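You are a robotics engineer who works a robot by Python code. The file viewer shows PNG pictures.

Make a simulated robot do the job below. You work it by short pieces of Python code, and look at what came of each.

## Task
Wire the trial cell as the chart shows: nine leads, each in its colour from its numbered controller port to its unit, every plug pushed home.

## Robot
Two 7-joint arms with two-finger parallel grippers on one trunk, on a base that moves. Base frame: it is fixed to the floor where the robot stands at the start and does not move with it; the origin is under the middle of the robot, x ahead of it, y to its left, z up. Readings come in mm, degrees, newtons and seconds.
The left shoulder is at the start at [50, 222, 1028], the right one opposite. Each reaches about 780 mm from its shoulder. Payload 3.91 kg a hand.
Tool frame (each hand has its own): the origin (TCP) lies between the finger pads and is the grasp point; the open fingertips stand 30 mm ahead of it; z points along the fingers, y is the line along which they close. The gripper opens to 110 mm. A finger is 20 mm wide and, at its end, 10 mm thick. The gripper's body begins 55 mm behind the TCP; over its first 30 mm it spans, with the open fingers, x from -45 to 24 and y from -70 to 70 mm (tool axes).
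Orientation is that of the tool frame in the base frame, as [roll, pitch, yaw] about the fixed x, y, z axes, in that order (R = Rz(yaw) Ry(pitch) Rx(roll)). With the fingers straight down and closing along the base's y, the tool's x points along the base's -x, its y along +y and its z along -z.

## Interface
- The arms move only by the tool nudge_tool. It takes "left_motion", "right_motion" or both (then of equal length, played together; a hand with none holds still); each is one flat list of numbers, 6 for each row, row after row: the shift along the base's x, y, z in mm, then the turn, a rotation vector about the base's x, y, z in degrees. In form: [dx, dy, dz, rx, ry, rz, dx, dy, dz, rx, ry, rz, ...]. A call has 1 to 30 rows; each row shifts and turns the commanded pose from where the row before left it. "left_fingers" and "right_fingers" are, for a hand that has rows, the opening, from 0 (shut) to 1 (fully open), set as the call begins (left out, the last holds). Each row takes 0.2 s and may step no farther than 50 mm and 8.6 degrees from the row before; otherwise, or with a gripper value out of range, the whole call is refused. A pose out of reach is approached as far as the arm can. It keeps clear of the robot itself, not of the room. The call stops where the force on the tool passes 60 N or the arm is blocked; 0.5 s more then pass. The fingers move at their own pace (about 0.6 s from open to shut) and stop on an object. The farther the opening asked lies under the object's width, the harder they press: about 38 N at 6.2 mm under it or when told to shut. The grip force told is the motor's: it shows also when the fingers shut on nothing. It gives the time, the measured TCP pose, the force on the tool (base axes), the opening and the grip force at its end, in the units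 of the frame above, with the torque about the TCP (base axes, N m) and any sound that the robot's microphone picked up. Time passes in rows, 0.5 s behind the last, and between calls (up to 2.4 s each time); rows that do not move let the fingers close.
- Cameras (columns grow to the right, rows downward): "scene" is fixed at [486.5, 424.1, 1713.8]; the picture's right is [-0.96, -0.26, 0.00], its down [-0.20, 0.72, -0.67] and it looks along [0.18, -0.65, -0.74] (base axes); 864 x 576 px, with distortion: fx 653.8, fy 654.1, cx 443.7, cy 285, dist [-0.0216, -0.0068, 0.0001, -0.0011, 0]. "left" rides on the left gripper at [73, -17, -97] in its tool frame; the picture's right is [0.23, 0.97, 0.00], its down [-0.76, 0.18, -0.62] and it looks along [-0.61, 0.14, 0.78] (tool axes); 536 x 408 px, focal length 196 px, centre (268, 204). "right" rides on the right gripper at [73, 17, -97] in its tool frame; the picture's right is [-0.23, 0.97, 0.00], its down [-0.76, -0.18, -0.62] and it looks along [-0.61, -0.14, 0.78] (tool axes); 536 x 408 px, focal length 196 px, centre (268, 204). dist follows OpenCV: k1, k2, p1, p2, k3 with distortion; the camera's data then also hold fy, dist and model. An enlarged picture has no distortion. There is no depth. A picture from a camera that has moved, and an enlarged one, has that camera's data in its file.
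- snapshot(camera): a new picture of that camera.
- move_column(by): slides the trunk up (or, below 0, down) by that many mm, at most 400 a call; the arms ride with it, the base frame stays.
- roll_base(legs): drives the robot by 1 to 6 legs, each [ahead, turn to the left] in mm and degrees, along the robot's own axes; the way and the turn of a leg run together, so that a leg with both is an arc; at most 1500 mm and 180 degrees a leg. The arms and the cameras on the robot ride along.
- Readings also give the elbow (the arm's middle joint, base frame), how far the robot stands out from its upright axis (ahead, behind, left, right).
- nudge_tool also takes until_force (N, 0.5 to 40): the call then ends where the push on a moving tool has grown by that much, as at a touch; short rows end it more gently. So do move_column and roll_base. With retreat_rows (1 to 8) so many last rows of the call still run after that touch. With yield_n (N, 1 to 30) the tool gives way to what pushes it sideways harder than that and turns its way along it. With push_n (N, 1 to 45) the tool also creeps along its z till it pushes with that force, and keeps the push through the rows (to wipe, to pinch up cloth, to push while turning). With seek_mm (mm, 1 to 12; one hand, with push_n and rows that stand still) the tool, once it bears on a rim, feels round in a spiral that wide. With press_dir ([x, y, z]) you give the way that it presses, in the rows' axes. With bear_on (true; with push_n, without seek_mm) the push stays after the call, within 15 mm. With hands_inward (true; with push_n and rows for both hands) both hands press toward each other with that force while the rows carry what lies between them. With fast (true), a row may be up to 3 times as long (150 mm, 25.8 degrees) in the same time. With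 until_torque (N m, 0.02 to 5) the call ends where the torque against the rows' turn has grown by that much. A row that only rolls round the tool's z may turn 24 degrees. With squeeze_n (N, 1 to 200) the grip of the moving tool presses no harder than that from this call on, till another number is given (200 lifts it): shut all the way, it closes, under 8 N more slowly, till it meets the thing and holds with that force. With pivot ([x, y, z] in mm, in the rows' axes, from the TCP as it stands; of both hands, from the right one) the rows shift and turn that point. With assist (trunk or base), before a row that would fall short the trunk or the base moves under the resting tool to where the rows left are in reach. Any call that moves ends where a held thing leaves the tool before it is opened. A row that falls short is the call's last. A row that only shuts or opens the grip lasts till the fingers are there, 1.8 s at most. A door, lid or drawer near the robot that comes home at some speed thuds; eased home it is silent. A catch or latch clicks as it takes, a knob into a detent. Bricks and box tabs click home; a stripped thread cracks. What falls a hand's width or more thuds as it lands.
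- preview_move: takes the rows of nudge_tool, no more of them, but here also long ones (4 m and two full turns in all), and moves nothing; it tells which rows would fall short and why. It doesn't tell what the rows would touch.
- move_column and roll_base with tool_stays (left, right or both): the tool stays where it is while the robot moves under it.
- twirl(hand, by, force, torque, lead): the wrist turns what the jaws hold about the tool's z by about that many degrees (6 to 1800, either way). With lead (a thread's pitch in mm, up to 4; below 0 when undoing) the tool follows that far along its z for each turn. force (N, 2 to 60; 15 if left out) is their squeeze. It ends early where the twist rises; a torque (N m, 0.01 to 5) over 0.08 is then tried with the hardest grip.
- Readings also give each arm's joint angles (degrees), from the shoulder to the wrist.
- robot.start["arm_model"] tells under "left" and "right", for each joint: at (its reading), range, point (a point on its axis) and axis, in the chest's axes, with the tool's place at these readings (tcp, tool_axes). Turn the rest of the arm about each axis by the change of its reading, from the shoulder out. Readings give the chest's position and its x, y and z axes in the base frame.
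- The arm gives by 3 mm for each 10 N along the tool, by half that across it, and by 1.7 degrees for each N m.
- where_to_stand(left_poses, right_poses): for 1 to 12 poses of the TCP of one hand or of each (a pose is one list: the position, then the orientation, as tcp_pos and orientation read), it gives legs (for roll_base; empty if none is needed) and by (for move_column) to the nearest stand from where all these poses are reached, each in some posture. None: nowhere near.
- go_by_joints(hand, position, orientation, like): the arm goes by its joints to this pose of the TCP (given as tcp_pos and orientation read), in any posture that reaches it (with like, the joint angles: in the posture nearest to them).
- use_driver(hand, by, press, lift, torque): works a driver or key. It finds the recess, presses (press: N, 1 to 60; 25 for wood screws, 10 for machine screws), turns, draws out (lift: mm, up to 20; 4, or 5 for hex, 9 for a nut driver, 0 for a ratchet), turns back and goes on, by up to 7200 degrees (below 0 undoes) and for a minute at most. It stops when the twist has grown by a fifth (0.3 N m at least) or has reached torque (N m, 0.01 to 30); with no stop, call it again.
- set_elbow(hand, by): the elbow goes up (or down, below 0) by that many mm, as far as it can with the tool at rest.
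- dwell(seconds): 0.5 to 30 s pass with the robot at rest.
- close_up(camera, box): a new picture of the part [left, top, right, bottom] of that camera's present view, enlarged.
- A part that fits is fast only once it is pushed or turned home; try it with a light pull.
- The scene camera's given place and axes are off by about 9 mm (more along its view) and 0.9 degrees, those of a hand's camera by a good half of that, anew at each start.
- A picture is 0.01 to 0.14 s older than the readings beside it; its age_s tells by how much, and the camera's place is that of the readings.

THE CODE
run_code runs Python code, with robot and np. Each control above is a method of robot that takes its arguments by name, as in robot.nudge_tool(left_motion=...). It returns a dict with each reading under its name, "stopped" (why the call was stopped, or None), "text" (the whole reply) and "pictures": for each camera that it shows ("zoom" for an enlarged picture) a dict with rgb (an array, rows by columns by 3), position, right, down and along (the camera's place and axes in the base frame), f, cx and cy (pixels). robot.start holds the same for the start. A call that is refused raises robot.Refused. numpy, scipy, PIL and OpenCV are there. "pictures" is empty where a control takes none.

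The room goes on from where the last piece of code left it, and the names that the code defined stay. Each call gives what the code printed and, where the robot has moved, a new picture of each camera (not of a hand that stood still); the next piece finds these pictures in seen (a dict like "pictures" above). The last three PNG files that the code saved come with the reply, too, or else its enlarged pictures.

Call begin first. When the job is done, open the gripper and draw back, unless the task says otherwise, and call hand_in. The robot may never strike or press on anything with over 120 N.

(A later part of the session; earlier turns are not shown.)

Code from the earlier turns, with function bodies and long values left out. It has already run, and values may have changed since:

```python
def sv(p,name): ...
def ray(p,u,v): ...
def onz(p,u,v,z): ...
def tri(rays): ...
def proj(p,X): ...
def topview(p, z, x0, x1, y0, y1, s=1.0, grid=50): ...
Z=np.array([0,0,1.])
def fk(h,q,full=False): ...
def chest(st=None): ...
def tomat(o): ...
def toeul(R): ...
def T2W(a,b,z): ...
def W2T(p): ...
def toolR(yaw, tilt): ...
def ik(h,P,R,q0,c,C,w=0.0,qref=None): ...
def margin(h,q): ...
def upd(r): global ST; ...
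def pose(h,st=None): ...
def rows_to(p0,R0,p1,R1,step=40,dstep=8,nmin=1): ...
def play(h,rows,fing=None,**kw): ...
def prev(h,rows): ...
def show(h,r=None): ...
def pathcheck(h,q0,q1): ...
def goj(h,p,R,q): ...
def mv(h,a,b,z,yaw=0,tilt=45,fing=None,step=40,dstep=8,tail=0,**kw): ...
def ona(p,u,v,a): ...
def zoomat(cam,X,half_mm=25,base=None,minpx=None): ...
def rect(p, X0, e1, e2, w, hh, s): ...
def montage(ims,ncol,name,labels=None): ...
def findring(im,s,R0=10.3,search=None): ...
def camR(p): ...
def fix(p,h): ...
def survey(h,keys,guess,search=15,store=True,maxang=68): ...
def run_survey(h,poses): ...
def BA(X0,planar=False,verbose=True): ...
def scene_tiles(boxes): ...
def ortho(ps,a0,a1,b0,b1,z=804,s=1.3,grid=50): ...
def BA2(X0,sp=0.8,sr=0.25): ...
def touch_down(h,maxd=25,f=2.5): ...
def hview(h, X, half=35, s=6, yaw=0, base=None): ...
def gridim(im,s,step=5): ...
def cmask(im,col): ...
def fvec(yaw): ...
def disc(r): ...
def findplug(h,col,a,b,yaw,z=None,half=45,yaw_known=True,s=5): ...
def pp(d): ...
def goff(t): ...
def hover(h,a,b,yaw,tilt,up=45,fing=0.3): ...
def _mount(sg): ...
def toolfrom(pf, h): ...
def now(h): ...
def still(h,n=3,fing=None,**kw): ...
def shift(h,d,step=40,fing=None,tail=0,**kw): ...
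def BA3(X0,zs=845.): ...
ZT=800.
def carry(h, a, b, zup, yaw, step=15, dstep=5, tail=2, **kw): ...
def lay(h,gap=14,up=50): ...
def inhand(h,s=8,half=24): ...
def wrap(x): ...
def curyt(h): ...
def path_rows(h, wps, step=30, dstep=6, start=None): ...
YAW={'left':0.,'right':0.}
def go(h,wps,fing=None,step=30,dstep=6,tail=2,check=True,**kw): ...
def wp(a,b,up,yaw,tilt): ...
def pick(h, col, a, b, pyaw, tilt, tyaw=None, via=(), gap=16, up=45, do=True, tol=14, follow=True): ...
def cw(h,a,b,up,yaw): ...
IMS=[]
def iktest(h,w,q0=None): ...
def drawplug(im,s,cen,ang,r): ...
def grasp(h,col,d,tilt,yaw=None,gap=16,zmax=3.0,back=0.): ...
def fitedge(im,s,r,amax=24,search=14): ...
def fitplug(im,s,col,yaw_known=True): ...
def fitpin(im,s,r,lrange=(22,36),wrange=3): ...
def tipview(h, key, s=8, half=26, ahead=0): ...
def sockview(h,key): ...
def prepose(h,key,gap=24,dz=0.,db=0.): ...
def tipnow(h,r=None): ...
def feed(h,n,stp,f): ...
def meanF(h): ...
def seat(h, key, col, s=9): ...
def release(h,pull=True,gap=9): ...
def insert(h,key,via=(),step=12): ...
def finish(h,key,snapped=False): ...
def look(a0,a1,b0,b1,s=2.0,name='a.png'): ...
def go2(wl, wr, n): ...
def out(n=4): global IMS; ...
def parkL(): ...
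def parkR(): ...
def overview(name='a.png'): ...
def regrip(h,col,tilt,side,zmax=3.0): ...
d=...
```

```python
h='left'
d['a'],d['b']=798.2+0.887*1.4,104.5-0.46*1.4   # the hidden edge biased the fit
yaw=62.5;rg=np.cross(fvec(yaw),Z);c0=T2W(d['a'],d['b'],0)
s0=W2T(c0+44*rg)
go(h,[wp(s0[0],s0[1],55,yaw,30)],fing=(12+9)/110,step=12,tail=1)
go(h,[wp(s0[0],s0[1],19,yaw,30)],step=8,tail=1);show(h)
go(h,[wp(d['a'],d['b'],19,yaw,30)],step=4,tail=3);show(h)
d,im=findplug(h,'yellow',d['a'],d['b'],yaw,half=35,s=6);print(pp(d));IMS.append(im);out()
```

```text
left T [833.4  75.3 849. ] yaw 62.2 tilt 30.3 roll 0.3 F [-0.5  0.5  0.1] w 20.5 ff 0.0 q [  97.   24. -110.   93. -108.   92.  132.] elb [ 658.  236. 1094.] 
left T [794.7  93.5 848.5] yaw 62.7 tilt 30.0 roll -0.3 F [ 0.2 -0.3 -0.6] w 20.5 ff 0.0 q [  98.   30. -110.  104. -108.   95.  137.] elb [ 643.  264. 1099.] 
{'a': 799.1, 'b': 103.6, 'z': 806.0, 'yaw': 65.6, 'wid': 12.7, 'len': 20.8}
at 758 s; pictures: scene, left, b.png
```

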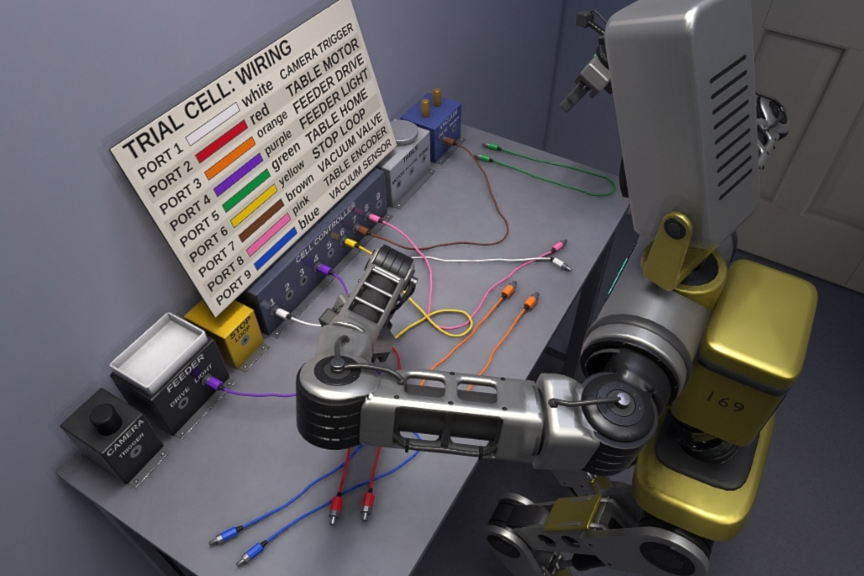

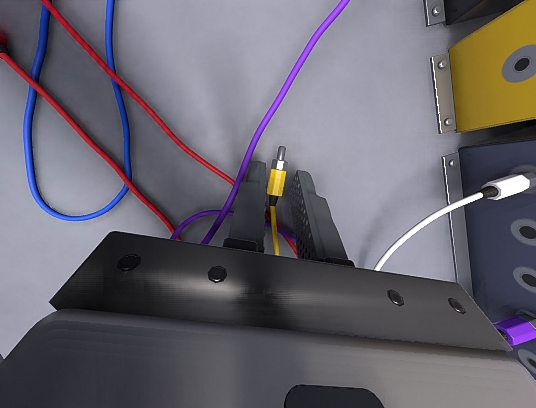

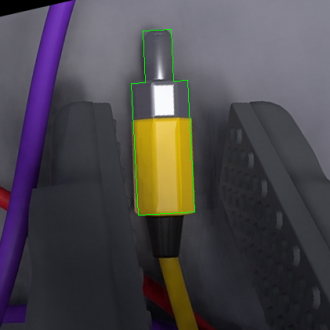

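```python
try:
    ok=grasp('left','yellow',d,30,gap=9);print(ok);YAW['left']=d['yaw']
    if ok:
        go('left',[cw('left',806,97,30,62),cw('left',812,95,70,55)],step=6,tail=1)
        IMS.append(inhand('left'))
        go('left',[wp(820,100,220,30,40),wp(830,130,400,0,55)],step=14,dstep=5);show('left')
finally:
    out()
```

```text
touch True corner above table 1.1
left T [795.3  93.8 831.8] yaw 65.2 tilt 29.7 roll 0.2 F [-0.1 -0.4 -0.2] w 10.7 ff 38.4 q [  95.   30. -110.  103. -110.   94.  139.] elb [ 646.  261. 1087.] 
True
in hand: body ahead 10.8 (plan 10.7) lat 0.7 dz 26.0 edges 7.7 7.7
left T [ 810.7  132.4 1227.3] yaw -0.3 tilt 55.3 roll -0.1 F [ 0.7 -0.3  0.2] w 10.7 ff 38.1 q [ 132.   53.  -86.  107. -100.   85.   54.] elb [ 523.  353. 1201.]
at 772 s; pictures: scene, left, b.png
```

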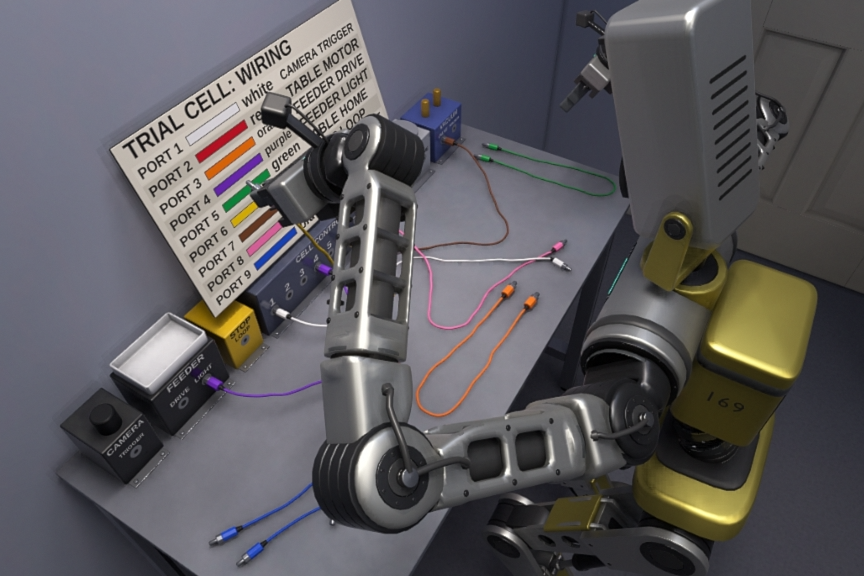

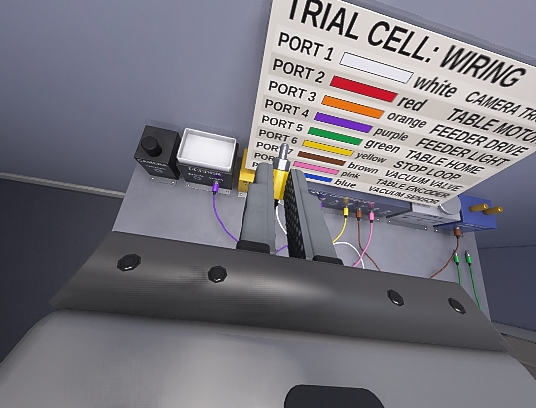

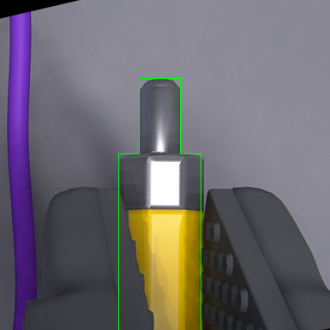

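```python
try:
    insert('left','stop',via=[wp(740,150,290,10,50),wp(760,200,170,15,40),wp(850,170,90,5,30)])
    parkL();overview()
finally:
    out()
```

```text
socket [965.8 135.1 847.5] [966.7 134.7 845. ] r 3.5 sc 11.3 tip [940.3 134.7 847.7] [940.4 134.4 847.7] z 847.3
feed stop=True depth 7.0 b 135.2 z 844.9 F [-1.7  1.6  0.1] M [0.06, 0.03, 0.09] []
feed stop=False depth 12.0 b 134.0 z 844.8 F [-16.2   1.4   1.6] M [0.03, 0.28, 0.01] ['heard: snap']
F0 -0.4 test pull stop=True depth 12.0 -> 12.1 [-0.1 -0.7  0.4] None
at 801 s; pictures: scene, left, a.png, b.png
```

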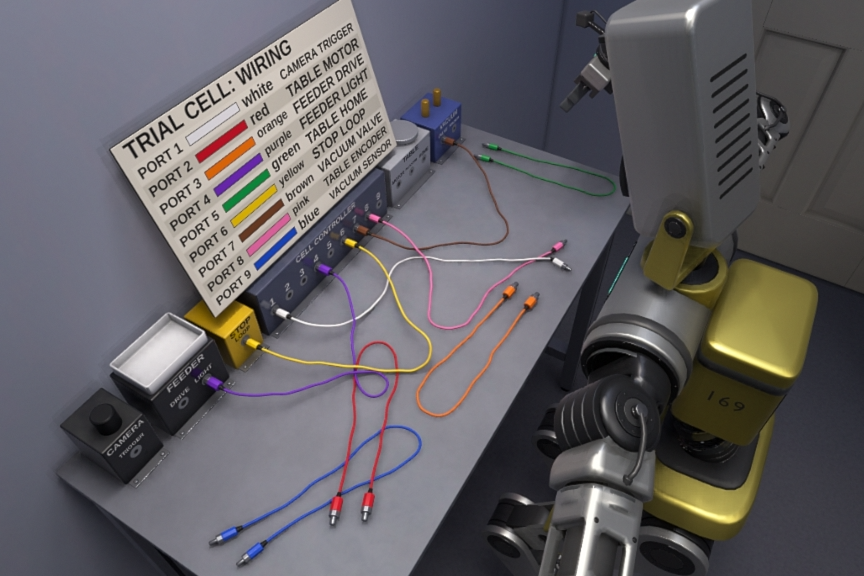

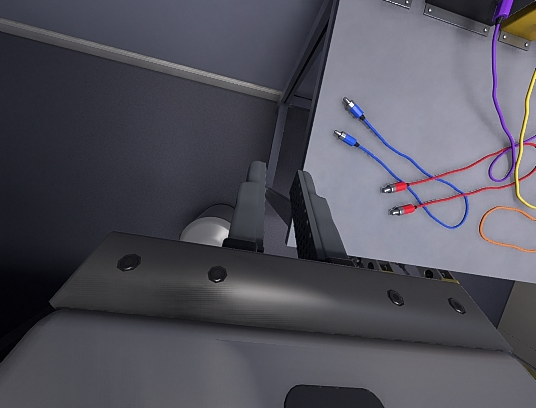

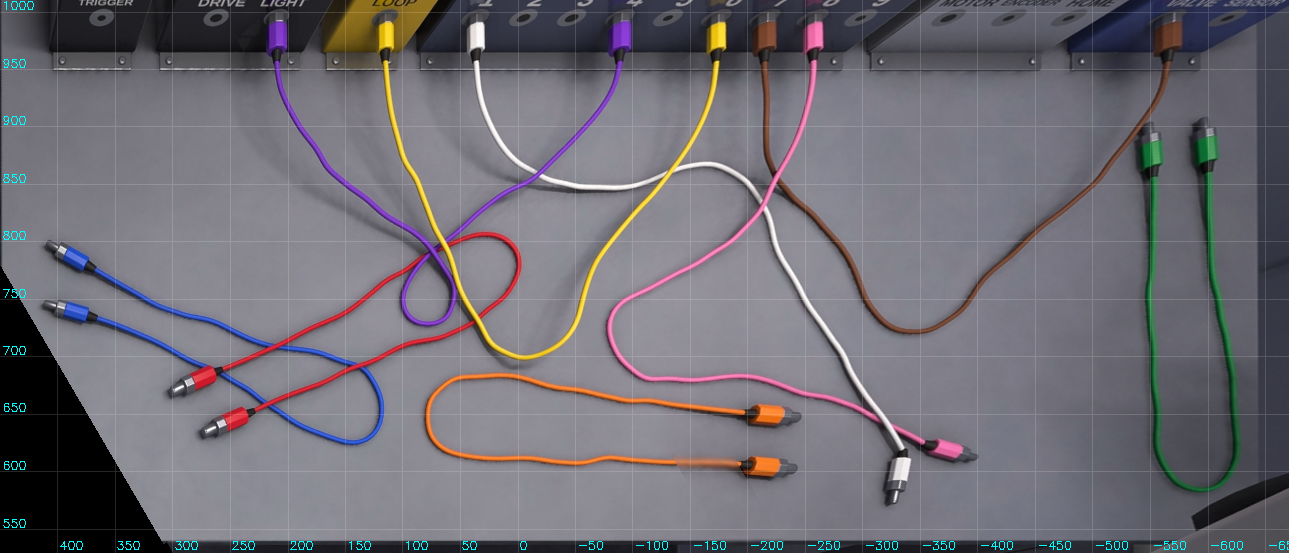

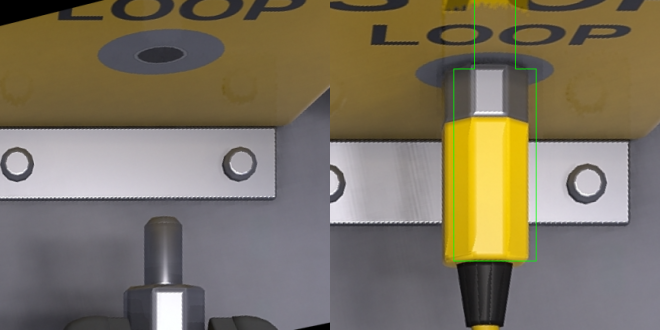

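```python
try:
    d=pick('right','white',597,-326,178,0,tyaw=178,via=[wp(680,-440,150,60,0),wp(630,-350,110,150,0)],gap=12,up=45)
    go('right',[wp(650,-300,70,160,0),wp(700,-220,70,125,0),wp(722,-150,18,100,0)],step=10,dstep=5);show('right')
    lay('right',gap=12,up=60)
    go('right',[wp(720,-350,170,30,20),wp(700,-540,200,0,30)],step=45,dstep=8)
    look(560,900,-480,0,1.8)
    c,C=chest()
    for dz in (0,60,120):
        for w in [wp(620,-372,0,-90,30),wp(620,-372,0,-100,30)]:
            q,e=ik('right',T2W(*w[:3]),toolR(w[3],w[4]),np.array([80,50,-85,100,-115,100,130.]),c+dz*Z,C,0.02);print(dz,w[3],round(e,1),np.round(q))
finally:
    out()
```

```text
PREVIEW (chunk 0): right hand would fall short: row 24, 25 (row 24: joint 4 at its end (1 is at the shoulder); short by 5.0 mm and 1.0 degrees; the last pose is in reach with the trunk moved by -100.0 mm; with assist the robot looks for a place from which the rows are in reach)
Traceback (most recent call last):
  File "code79", line 3, in <module>
    d=pick('right','white',597,-326,178,0,tyaw=178,via=[wp(680,-440,150,60,0),wp(630,-350,110,150,0)],gap=12,up=45)
  File "code32", line 38, in pick
    go(h,list(via)+[wp(a,b,up,tyaw,tilt)],fing=0.45,step=40,dstep=8,tail=3)
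    ~~^^^^^^^^^^^^^^^^^^^^^^^^^^^^^^^^^^^^^^^^^^^^^^^^^^^^^^^^^^^^^^^^^^^^^
  File "code32", line 25, in go
    print('PREVIEW (chunk %d):'%i,t[:500]);YAW[h]+=wrap(curyt(h)[0]-YAW[h]);raise RuntimeError('not reachable')
                                                                            ^^^^^^^^^^^^^^^^^^^^^^^^^^^^^^^^^^^
RuntimeError: not reachable
at 801 s; pictures: scene
```

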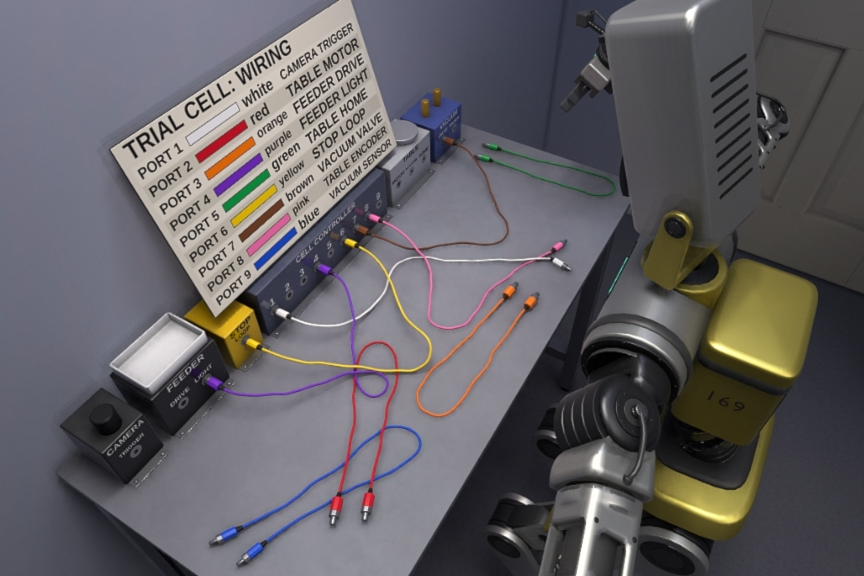

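```python
try:
    d=pick('right','white',597,-326,178,12,tyaw=178,via=[wp(700,-440,150,60,5),wp(650,-350,110,150,12)],gap=12,up=45)
    go('right',[wp(650,-300,70,160,12),wp(700,-220,70,125,12),wp(722,-150,18,100,12)],step=10,dstep=5);show('right')
    lay('right',gap=12,up=60)
    go('right',[wp(740,-350,170,30,20),wp(700,-540,200,0,30)],step=45,dstep=8)
    look(560,900,-480,0,1.8)
    c,C=chest()
    for dz in (0,60,120):
        for w in [wp(620,-372,0,-90,30),wp(620,-372,0,-100,30)]:
            q,e=ik('right',T2W(*w[:3]),toolR(w[3],w[4]),np.array([80,50,-85,100,-115,100,130.]),c+dz*Z,C,0.02);print(dz,w[3],round(e,1),np.round(q))
finally:
    out()
```

```text
{'a': 603.2, 'b': -328.7, 'z': 806.0, 'yaw': 169.0, 'wid': 13.0, 'len': 21.0}
touch True corner above table 0.4
right T [ 609.1 -332.4  831.2] yaw 169.0 tilt 12.1 roll -0.1 F [ 0.6 -1.  -0.1] w 10.7 ff 37.7 q [ 104.   68. -119.  134.  -86.   78. -105.] elb [ 523. -585. 1096.] 
right T [ 723.9 -155.8  849.6] yaw 99.8 tilt 11.8 roll 0.1 F [ 0.2 -0.  -0.2] w 10.7 ff 38.1 q [ 104.   31. -114.  111.  -80.   59.  -25.] elb [ 650. -453. 1136.] 
laid True corner 5.4
0 -90 7.9 [  75.   57.  -94.  137. -112.  114.  171.]
0 -100 28.1 [  71.   59.  -87.  132. -109.  114.  171.]
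60 -90 0.0 [  62.   54.  -93.  132. -124.  112.  171.]
60 -100 15.8 [  53.   55.  -81.  128. -123.  114.  171.]
120 -90 0.0 [  57.   51.  -98.  124. -132.  105.  171.]
120 -100 0.0 [  42.   50.  -79.  121. -134.  112.  171.]
at 828 s; pictures: scene, right, a.png, b.png
```

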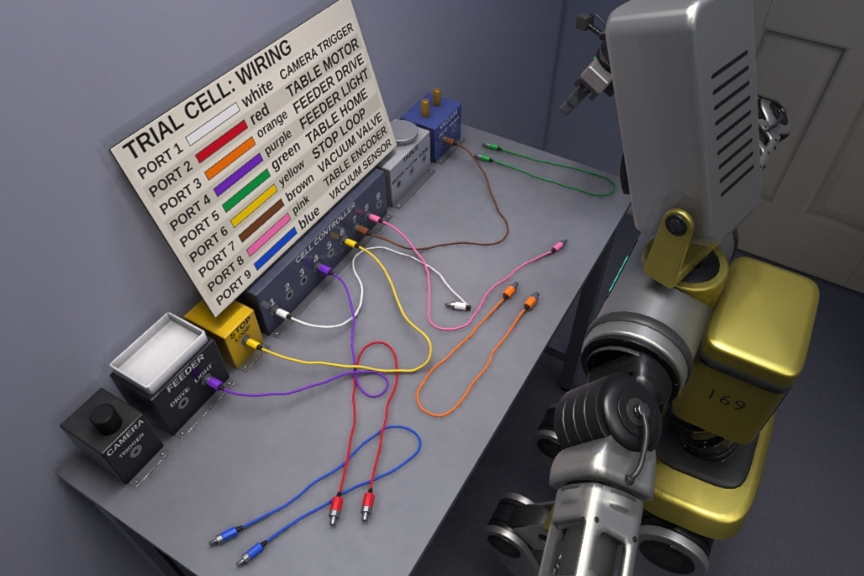

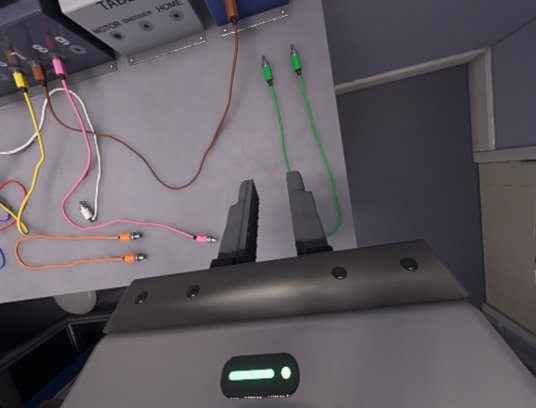

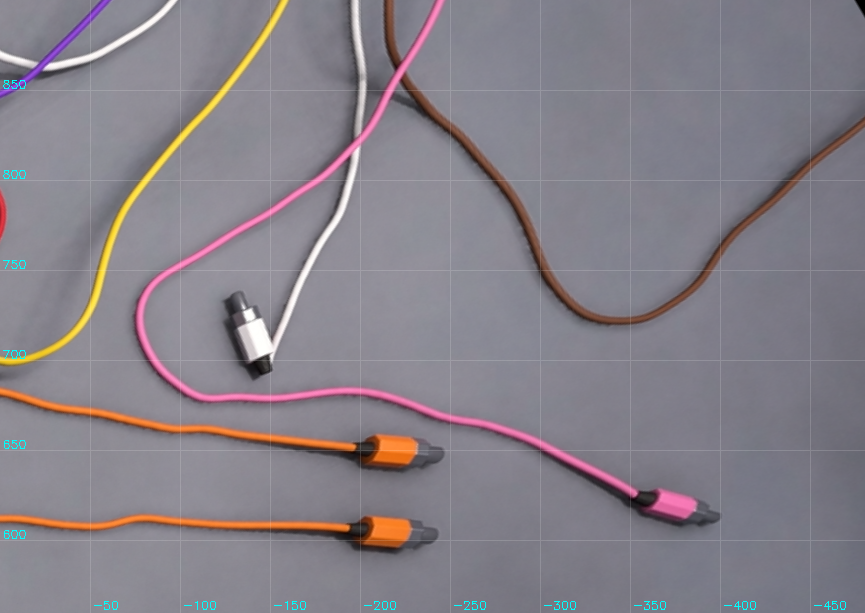

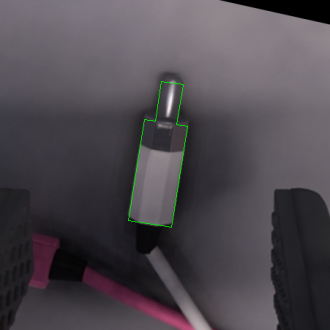

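```python
try:
    r=upd(robot.move_column(by=70));print(r['stopped'],r['chest position'])
    d=pick('right','pink',619,-372,-107,30,tyaw=-85,via=[wp(680,-430,110,-60,30)],gap=16,up=35,do=False)
    ok=grasp('right','pink',d,30,yaw=-85,gap=16,back=-2);print(ok);YAW['right']=-85
    if ok:
        shift('right',[0,0,25],10,tail=1);IMS.append(inhand('right'))
        go('right',[wp(680,-330,160,-60,40),wp(760,-300,330,-30,50),wp(830,-380,410,-20,55)],step=14,dstep=5);show('right')
finally:
    out()
```

```text
None [299.1, -182.8, 1146.1]
{'a': 619.0, 'b': -366.9, 'z': 806.0, 'yaw': -105.5, 'wid': 13.1, 'len': 21.1}
touch True corner above table -0.1
right T [ 617.5 -360.5  831.3] yaw -85.1 tilt 29.7 roll 0.1 F [ 0.6 -0.2  1.4] w 11.1 ff 38.2 q [  72.   52. -108.  132. -125.  104.  172.] elb [ 582. -540. 1078.] 
True
in hand: body ahead 11.2 (plan 10.7) lat -0.5 dz 25.1 edges 7.0 7.7
right T [ 812.4 -372.7 1236.9] yaw -20.4 tilt 55.2 roll -0.1 F [ 0.6  0.2 -0.5] w 11.1 ff 37.8 q [ 143.   56. -111.  118. -108.   87.   77.] elb [ 508. -556. 1290.]
at 848 s; pictures: scene, right, left, b.png
```

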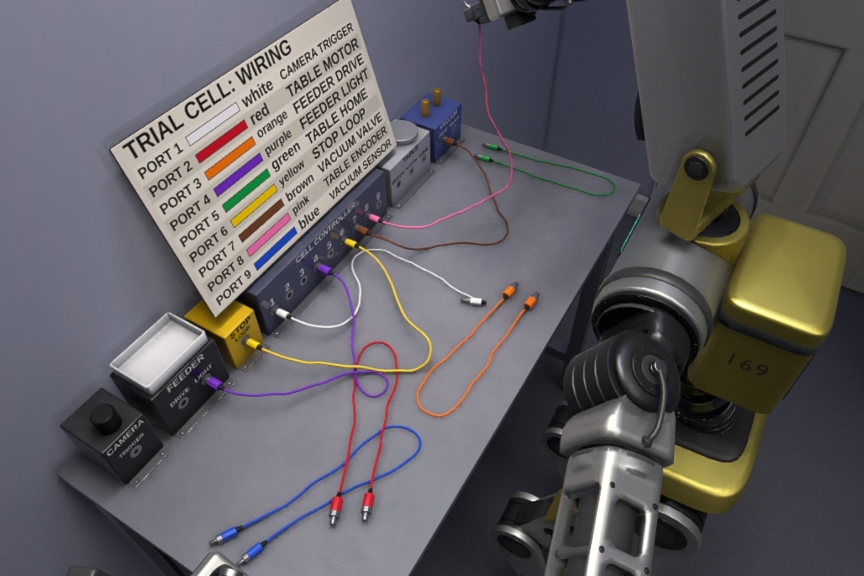

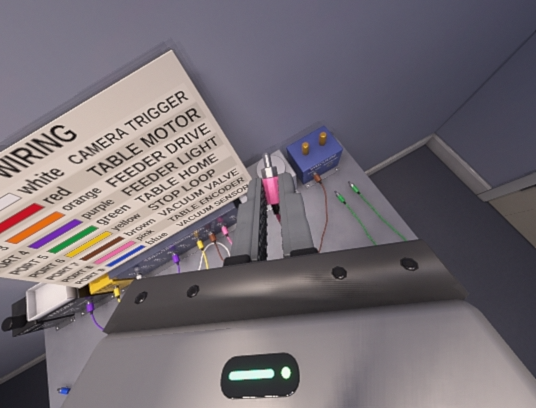

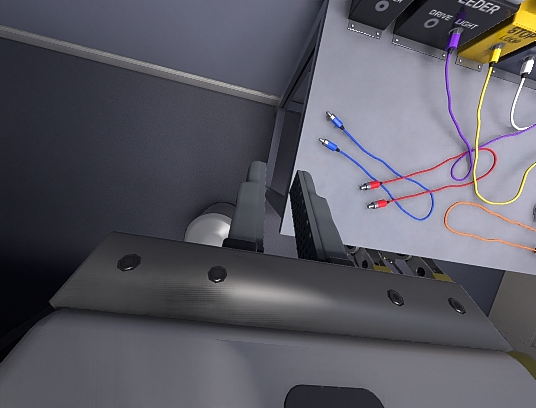

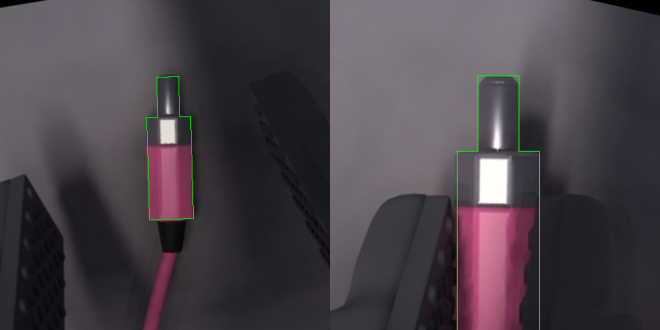

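```python
try:
    insert('right','te',via=[wp(730,-420,300,-15,50),wp(750,-430,160,-10,40),wp(860,-395,90,0,30)])
    parkR();overview()
finally:
    out()
```

```text
PREVIEW (chunk 0): right hand would fall short: row 13 (row 13: joint 4 at its end (1 is at the shoulder); short by 4.0 mm and 0.0 degrees; another posture of the arm reaches the last pose; with assist the robot looks for a place from which the rows are in reach)
Traceback (most recent call last):
  File "code82", line 3, in <module>
    insert('right','te',via=[wp(730,-420,300,-15,50),wp(750,-430,160,-10,40),wp(860,-395,90,0,30)])
    ~~~~~~^^^^^^^^^^^^^^^^^^^^^^^^^^^^^^^^^^^^^^^^^^^^^^^^^^^^^^^^^^^^^^^^^^^^^^^^^^^^^^^^^^^^^^^^^
  File "code58", line 6, in insert
    go(h,list(via)+[wa],step=step,dstep=5,tail=1)
    ~~^^^^^^^^^^^^^^^^^^^^^^^^^^^^^^^^^^^^^^^^^^^
  File "code32", line 25, in go
    print('PREVIEW (chunk %d):'%i,t[:500]);YAW[h]+=wrap(curyt(h)[0]-YAW[h]);raise RuntimeError('not reachable')
                                                                            ^^^^^^^^^^^^^^^^^^^^^^^^^^^^^^^^^^^
RuntimeError: not reachable
at 848 s; pictures: scene
```

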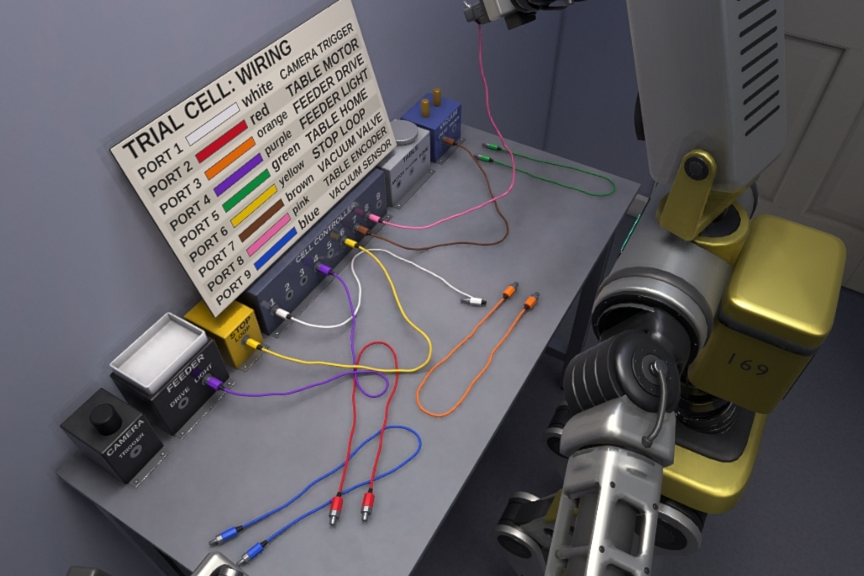

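```python
try:
    insert('right','te',via=[wp(775,-430,300,-15,48),wp(775,-440,160,-10,38),wp(860,-395,90,0,30)])
    parkR();overview()
finally:
    out()
```

```text
socket [ 965.8 -383.5  843.2] [ 965.3 -383.7  845. ] r 3.5 sc 11.8 tip [ 940.8 -384.4  844.7] [ 940.9 -384.4  844.7] z 844.7
feed stop=True depth 6.0 b -383.5 z 844.9 F [-0.6 -0.9  2.5] M [-0.01, -0.0, -0.02] []
feed stop=False depth 12.1 b -383.6 z 845.0 F [-18.3  -2.2   6.6] M [0.02, 0.36, -0.05] ['heard: snap']
F0 2.0 test pull stop=True depth 12.1 -> 11.7 [ 0.8 -0.1  0.6] None
at 877 s; pictures: scene, right, a.png, b.png
```

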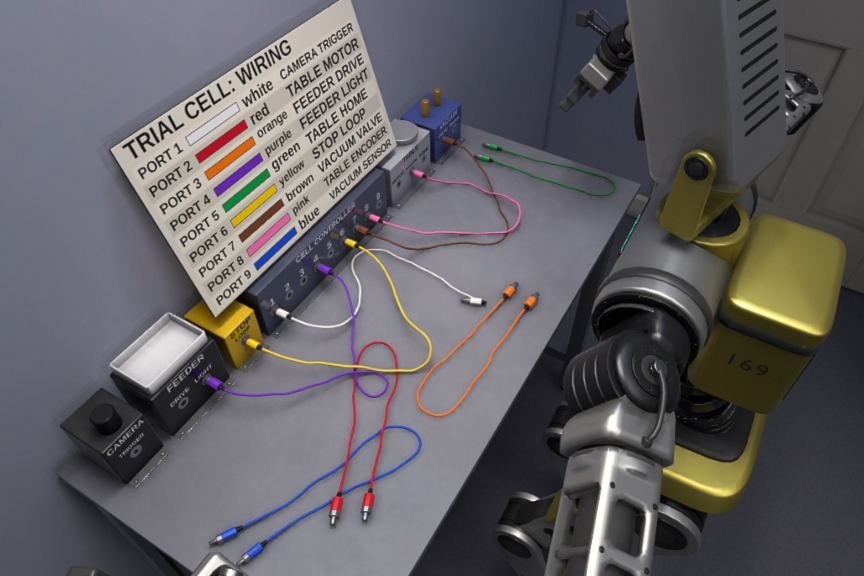

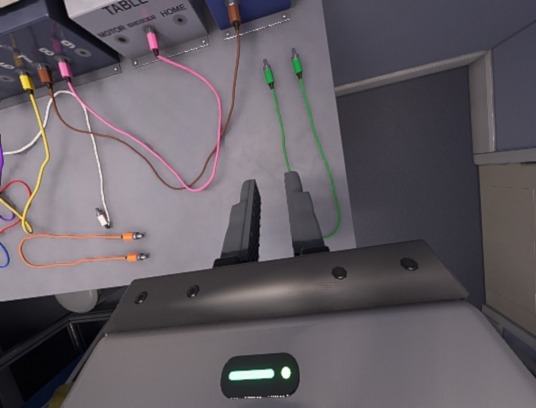

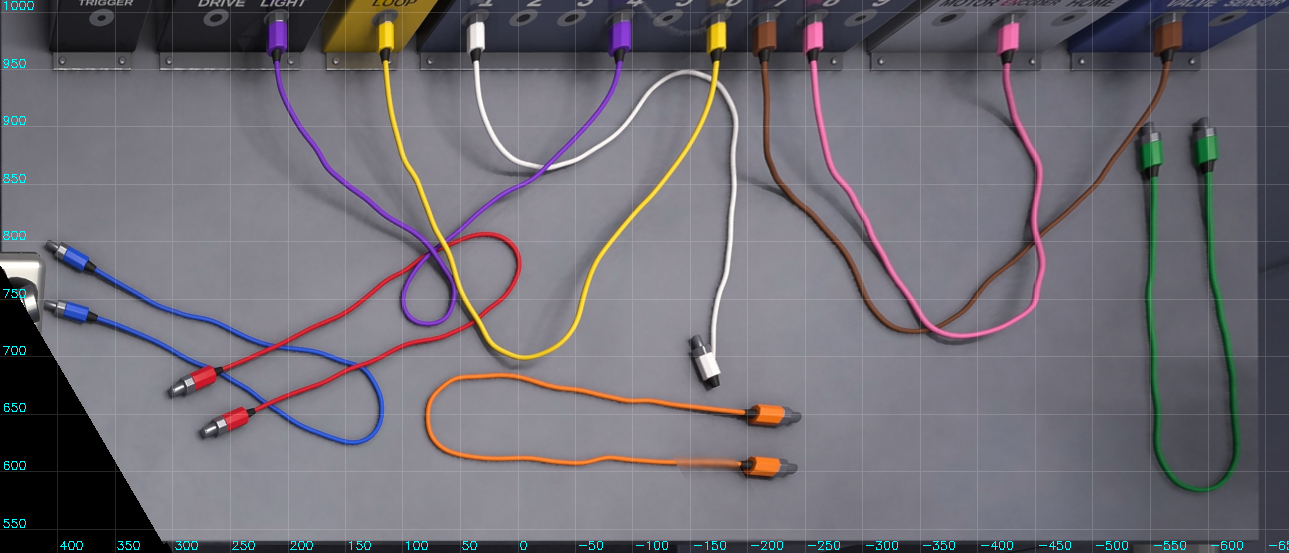

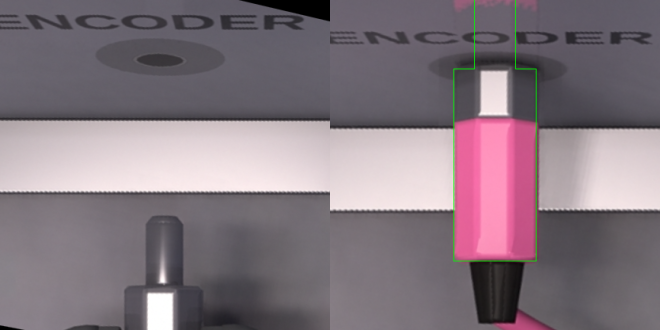

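```python
try:
    d=pick('left','white',692,-163,20,0,via=[wp(730,200,190,10,15),wp(700,-60,130,20,0)],gap=12,up=45,do=False);show('left')
finally:
    out()
```

```text
{'a': 688.4, 'b': -162.7, 'z': 806.0, 'yaw': 20.0, 'wid': 13.0, 'len': 21.0}
left T [ 690.8 -164.9  874.5] yaw 20.0 tilt -0.1 roll -0.1 F [-0.3  0.4  0.6] w 49.7 ff 0.1 q [  89.    1. -105.   93.  -92.   75.  112.] elb [ 679.  114. 1137.]
at 882 s; pictures: scene, left, b.png
```

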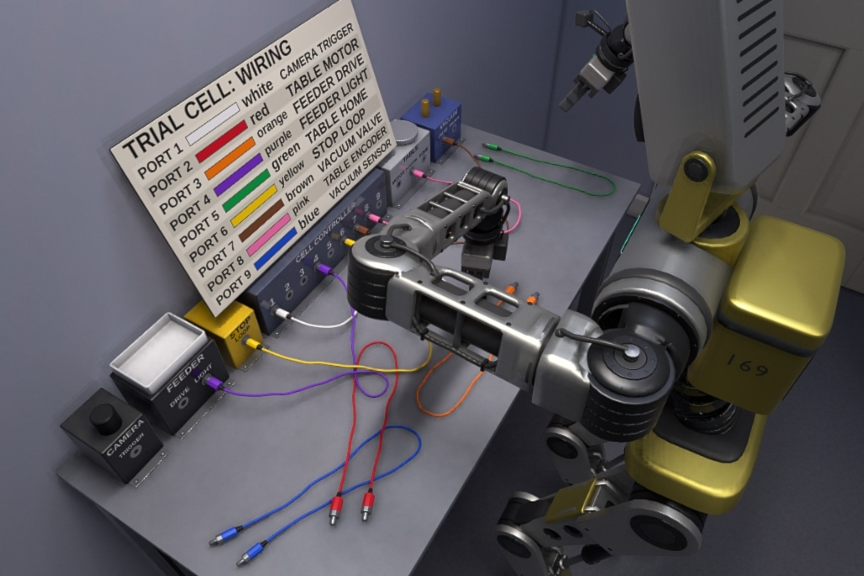

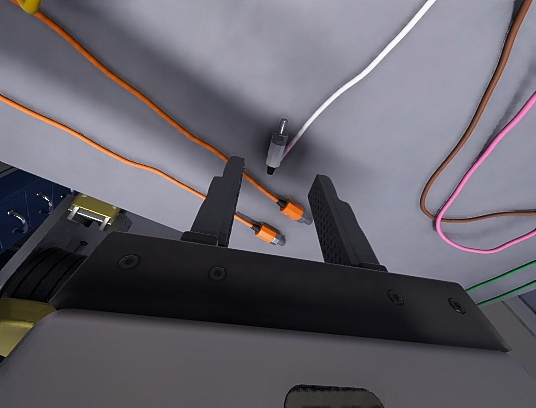

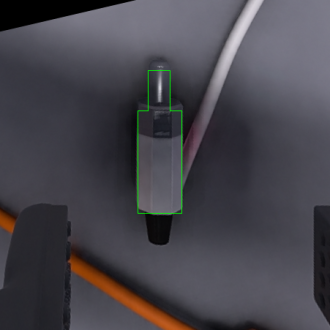

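```python
h='left'
dc=dict(d);dc['a'],dc['b']=746.5,-172.5
fw,dn=goff(0);p0,R0=toolfrom(dc['cam'],h)
r=play(h,rows_to(p0,R0,T2W(dc['a'],dc['b'],ZT+dn+24),toolR(-3,0),15,5,2)+[[0]*6]*2,14/110);YAW[h]=-3
r=upd(robot.nudge_tool(left_motion=[0,0,-4,0,0,0]*4+[0,0,-1,0,0,0]*14,until_force=2.5));show(h)
if r['stopped'] and r['left_tcp_pos'][2]<832.5:
    shift(h,[0,0,0.3]);r=still(h,6,0.0,squeeze_n=12);show(h)
    go(h,[wp(745,-175,60,-10,0),wp(728,-190,85,-70,0)],step=8,dstep=4,tail=4);show(h)
    z=zoomat('scene',T2W(710,-160,840),70);sv(z,'a.png')
```

```text
left T [ 745.4 -172.1  829.9] yaw -2.9 tilt 0.2 roll 0.1 F [-0.3 -0.6  1.1] w 13.7 ff 0.1 q [  83.   -3. -107.   76.  -93.   72.   77.] elb [ 676.   93. 1108.] 
left T [ 746.1 -173.   831.4] yaw -2.9 tilt 0.2 roll 0.1 F [-0.9  0.1 -0.1] w 3.1 ff 13.4 q [  84.   -3. -107.   76.  -92.   72.   77.] elb [ 676.   93. 1108.] 
left T [ 728.2 -187.2  915.9] yaw -69.8 tilt -0.4 roll -0.2 F [-0.6 -0.2 -0.8] w 3.1 ff 13.2 q [  91.   -4. -100.   82.  -87.   81.   14.] elb [ 677.   93. 1152.]
at 896 s; pictures: scene, left, a.png
```

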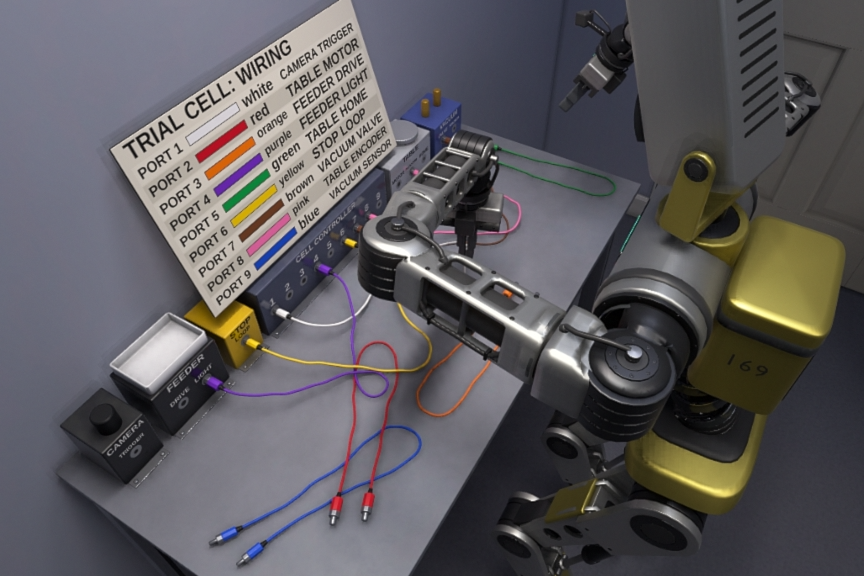

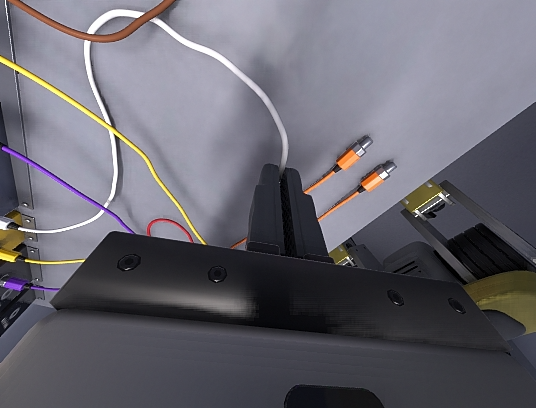

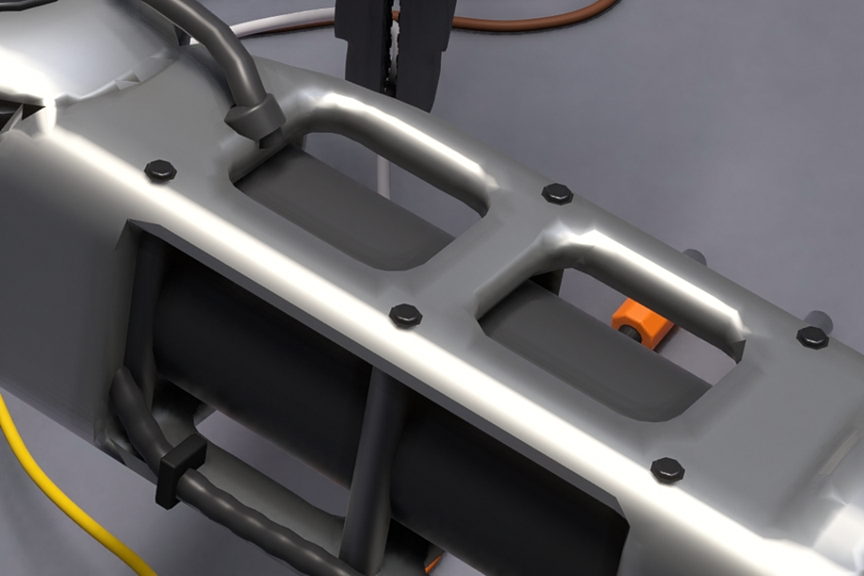

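```python
z=zoomat('right',T2W(715,-150,850),70);IMS.append(np.asarray(z['rgb']).astype(np.uint8))
go(h,[wp(730,-200,45,-70,0),wp(736,-222,12,-70,0),wp(738,-228,3,-70,0)],step=5,dstep=4,tail=2);show(h)
still(h,3,16/110,squeeze_n=200);shift(h,[0,0,70],12)
parkL();look(600,980,-330,80,1.8);out()
```

```text
left T [ 736.8 -227.3  831.7] yaw -70.3 tilt 0.3 roll 0.3 F [-0.2  0.   0.2] w 3.1 ff 13.4 q [  81.  -13. -105.   65.  -92.   74.    9.] elb [ 664.   44. 1100.]
at 908 s; pictures: scene, left, a.png, b.png
```

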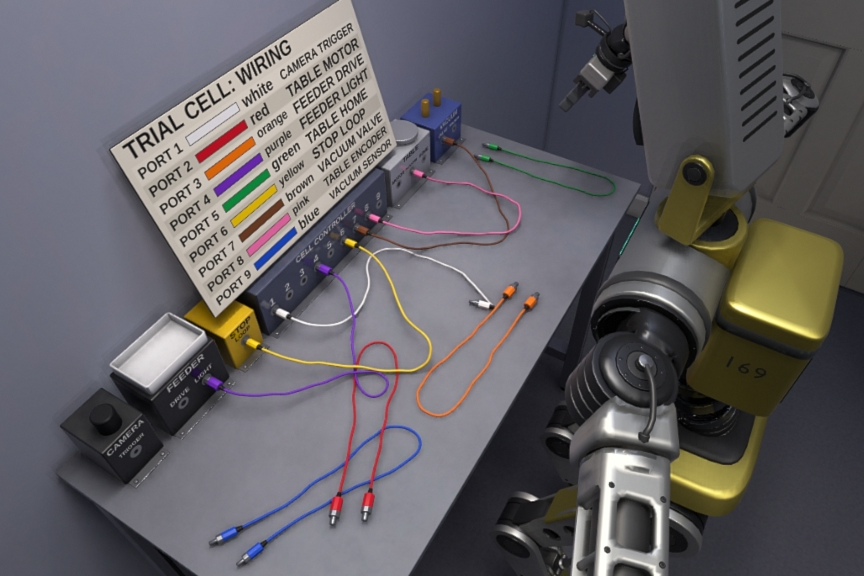

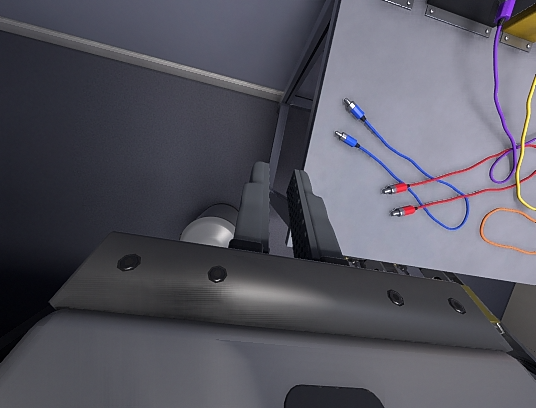

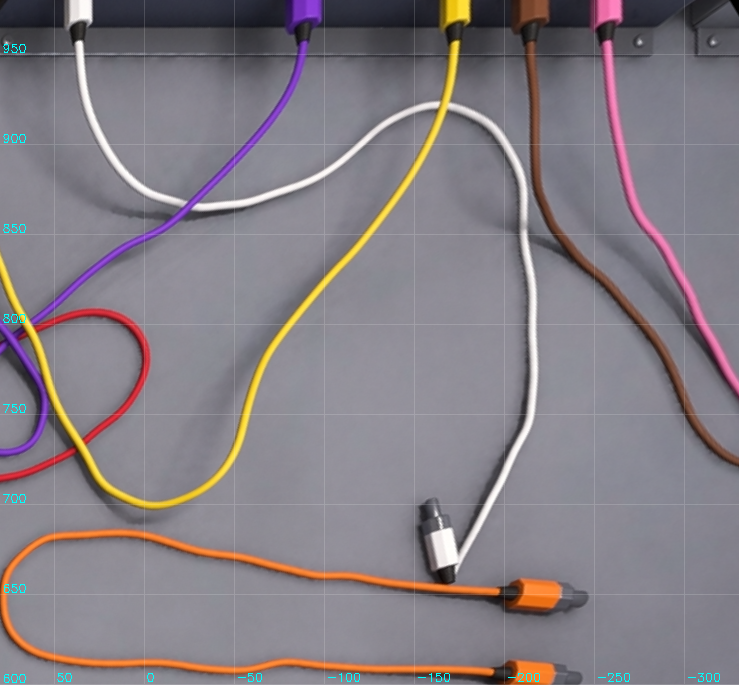

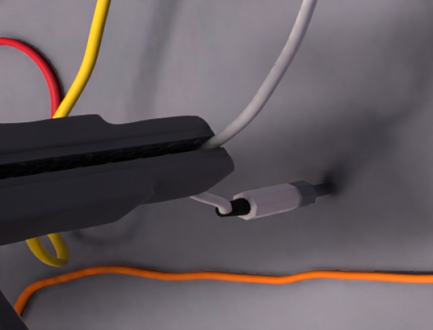

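```python
try:
    d=pick('left','white',675,-164,12,30,via=[wp(730,200,190,10,25),wp(700,-60,130,10,30)],gap=12,up=45,do=False)
    ok=grasp('left','white',d,30,gap=8,back=-12,zmax=3);print(ok);YAW['left']=d['yaw']
    if ok:
        shift('left',[0,0,25],10,tail=1)
        go('left',[wp(655,-120,25,25,30),wp(645,0,22,40,25),wp(655,120,22,50,20)],step=12,dstep=4,until_force=4,tail=0);show('left')
finally:
    out()
```

```text
{'a': 673.6, 'b': -163.3, 'z': 806.0, 'yaw': 12.0, 'wid': 13.0, 'len': 21.0}
touch True corner above table -0.0
left T [ 677.1 -163.   830.5] yaw 12.1 tilt 29.6 roll 0.1 F [ 0.2 -0.4  0.6] w 10.8 ff 37.6 q [  78.   -6. -110.  103. -131.   92.  127.] elb [ 671.   82. 1080.] 
True
left T [647.3 113.4 852.9] yaw 49.8 tilt 20.0 roll 0.0 F [0.1 0.1 0. ] w 10.8 ff 37.8 q [  83.   49. -111.  136. -126.   91.  141.] elb [ 586.  341. 1110.]
at 932 s; pictures: scene, left, b.png
```

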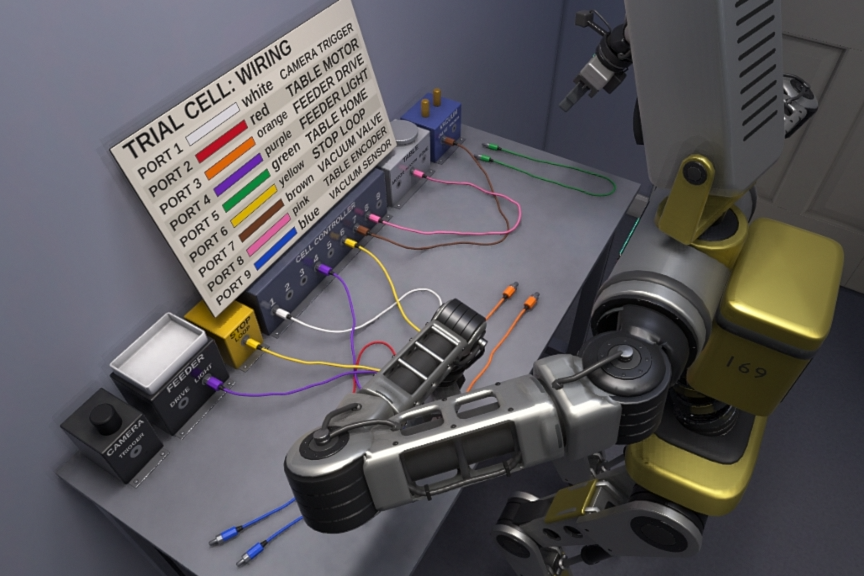

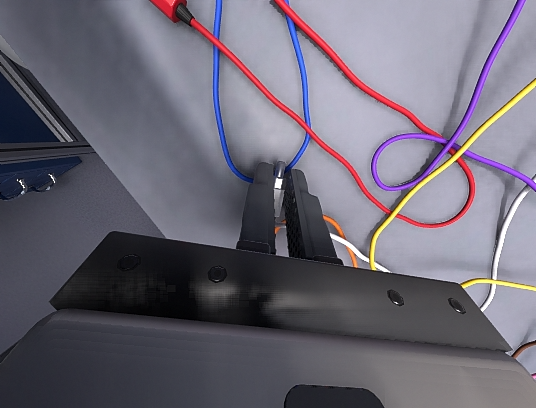

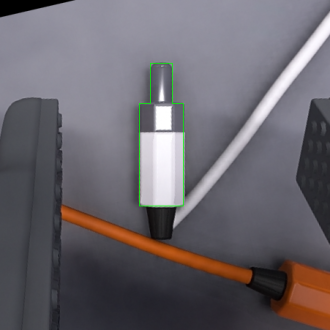

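```python
go('left',[wp(610,200,26,60,15),wp(590,320,28,65,20)],step=12,dstep=4,until_force=4,tail=0);show('left')
z=zoomat('right',T2W(780,30,810),260);IMS.append(np.asarray(z['rgb']).astype(np.uint8)) if z is not None else None
look(600,980,-180,260,1.6);out()
```

```text
left T [586.8 312.4 862.2] yaw 65.1 tilt 20.0 roll 0.1 F [-0.9  0.1 -0.4] w 10.8 ff 38.3 q [  82.   99. -110.  140. -131.   78.  113.] elb [ 348.  422. 1140.]
at 941 s; pictures: scene, left, a.png, b.png
```

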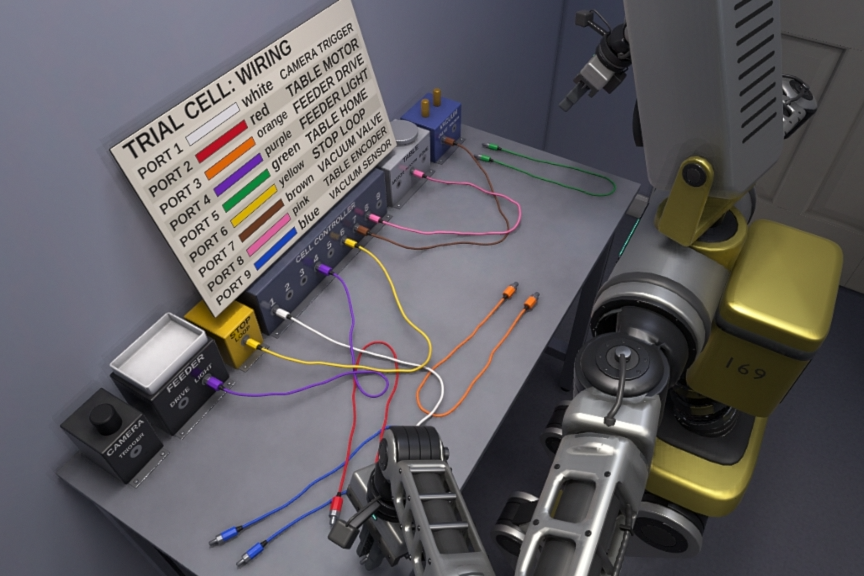

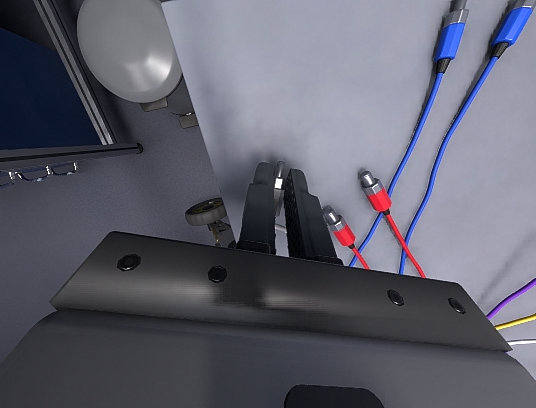

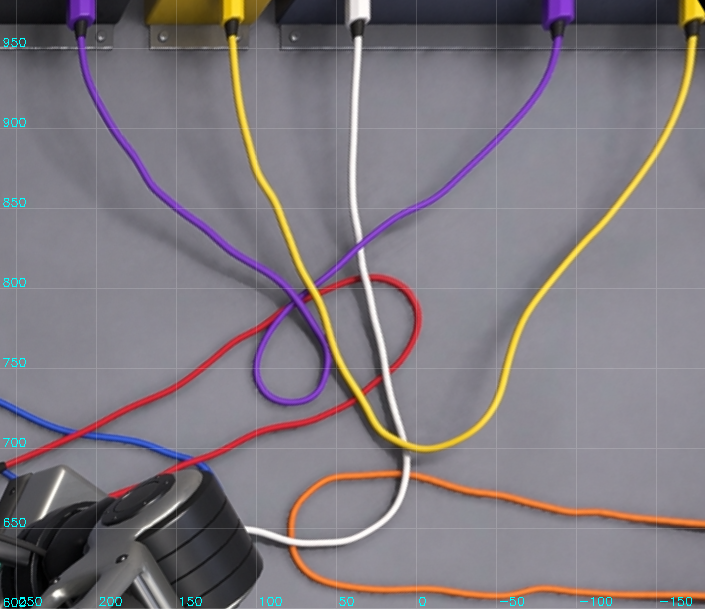

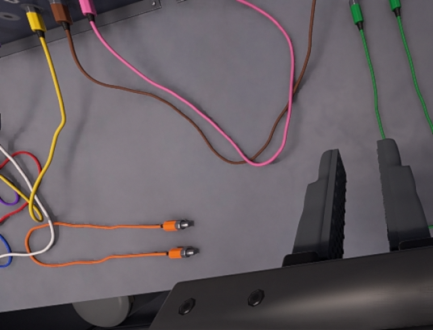

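```python
z=zoomat('scene',T2W(680,25,805),45);IMS.append(np.asarray(z['rgb']).astype(np.uint8));out()
```

```text
at 941 s; pictures: b.png
```

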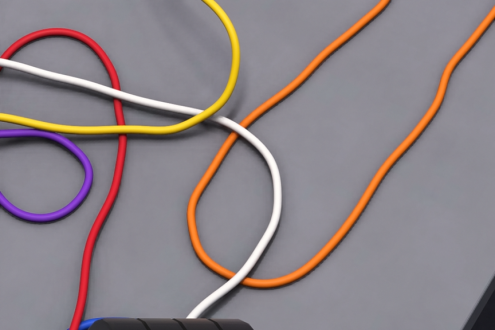

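```python
go('left',[wp(590,420,70,65,25),wp(640,500,80,65,30),wp(720,560,80,60,30)],step=12,dstep=4,until_force=4,tail=0);show('left')
look(560,980,-100,440,1.4)
```

```text
left T [716.7 552.1 910. ] yaw 60.0 tilt 30.3 roll -0.1 F [ 0.4 -0.4 -0.7] w 10.8 ff 37.6 q [  85.   91.  -98.   87. -117.   61.   65.] elb [ 391.  422. 1138.]
at 954 s; pictures: scene, left, a.png
```

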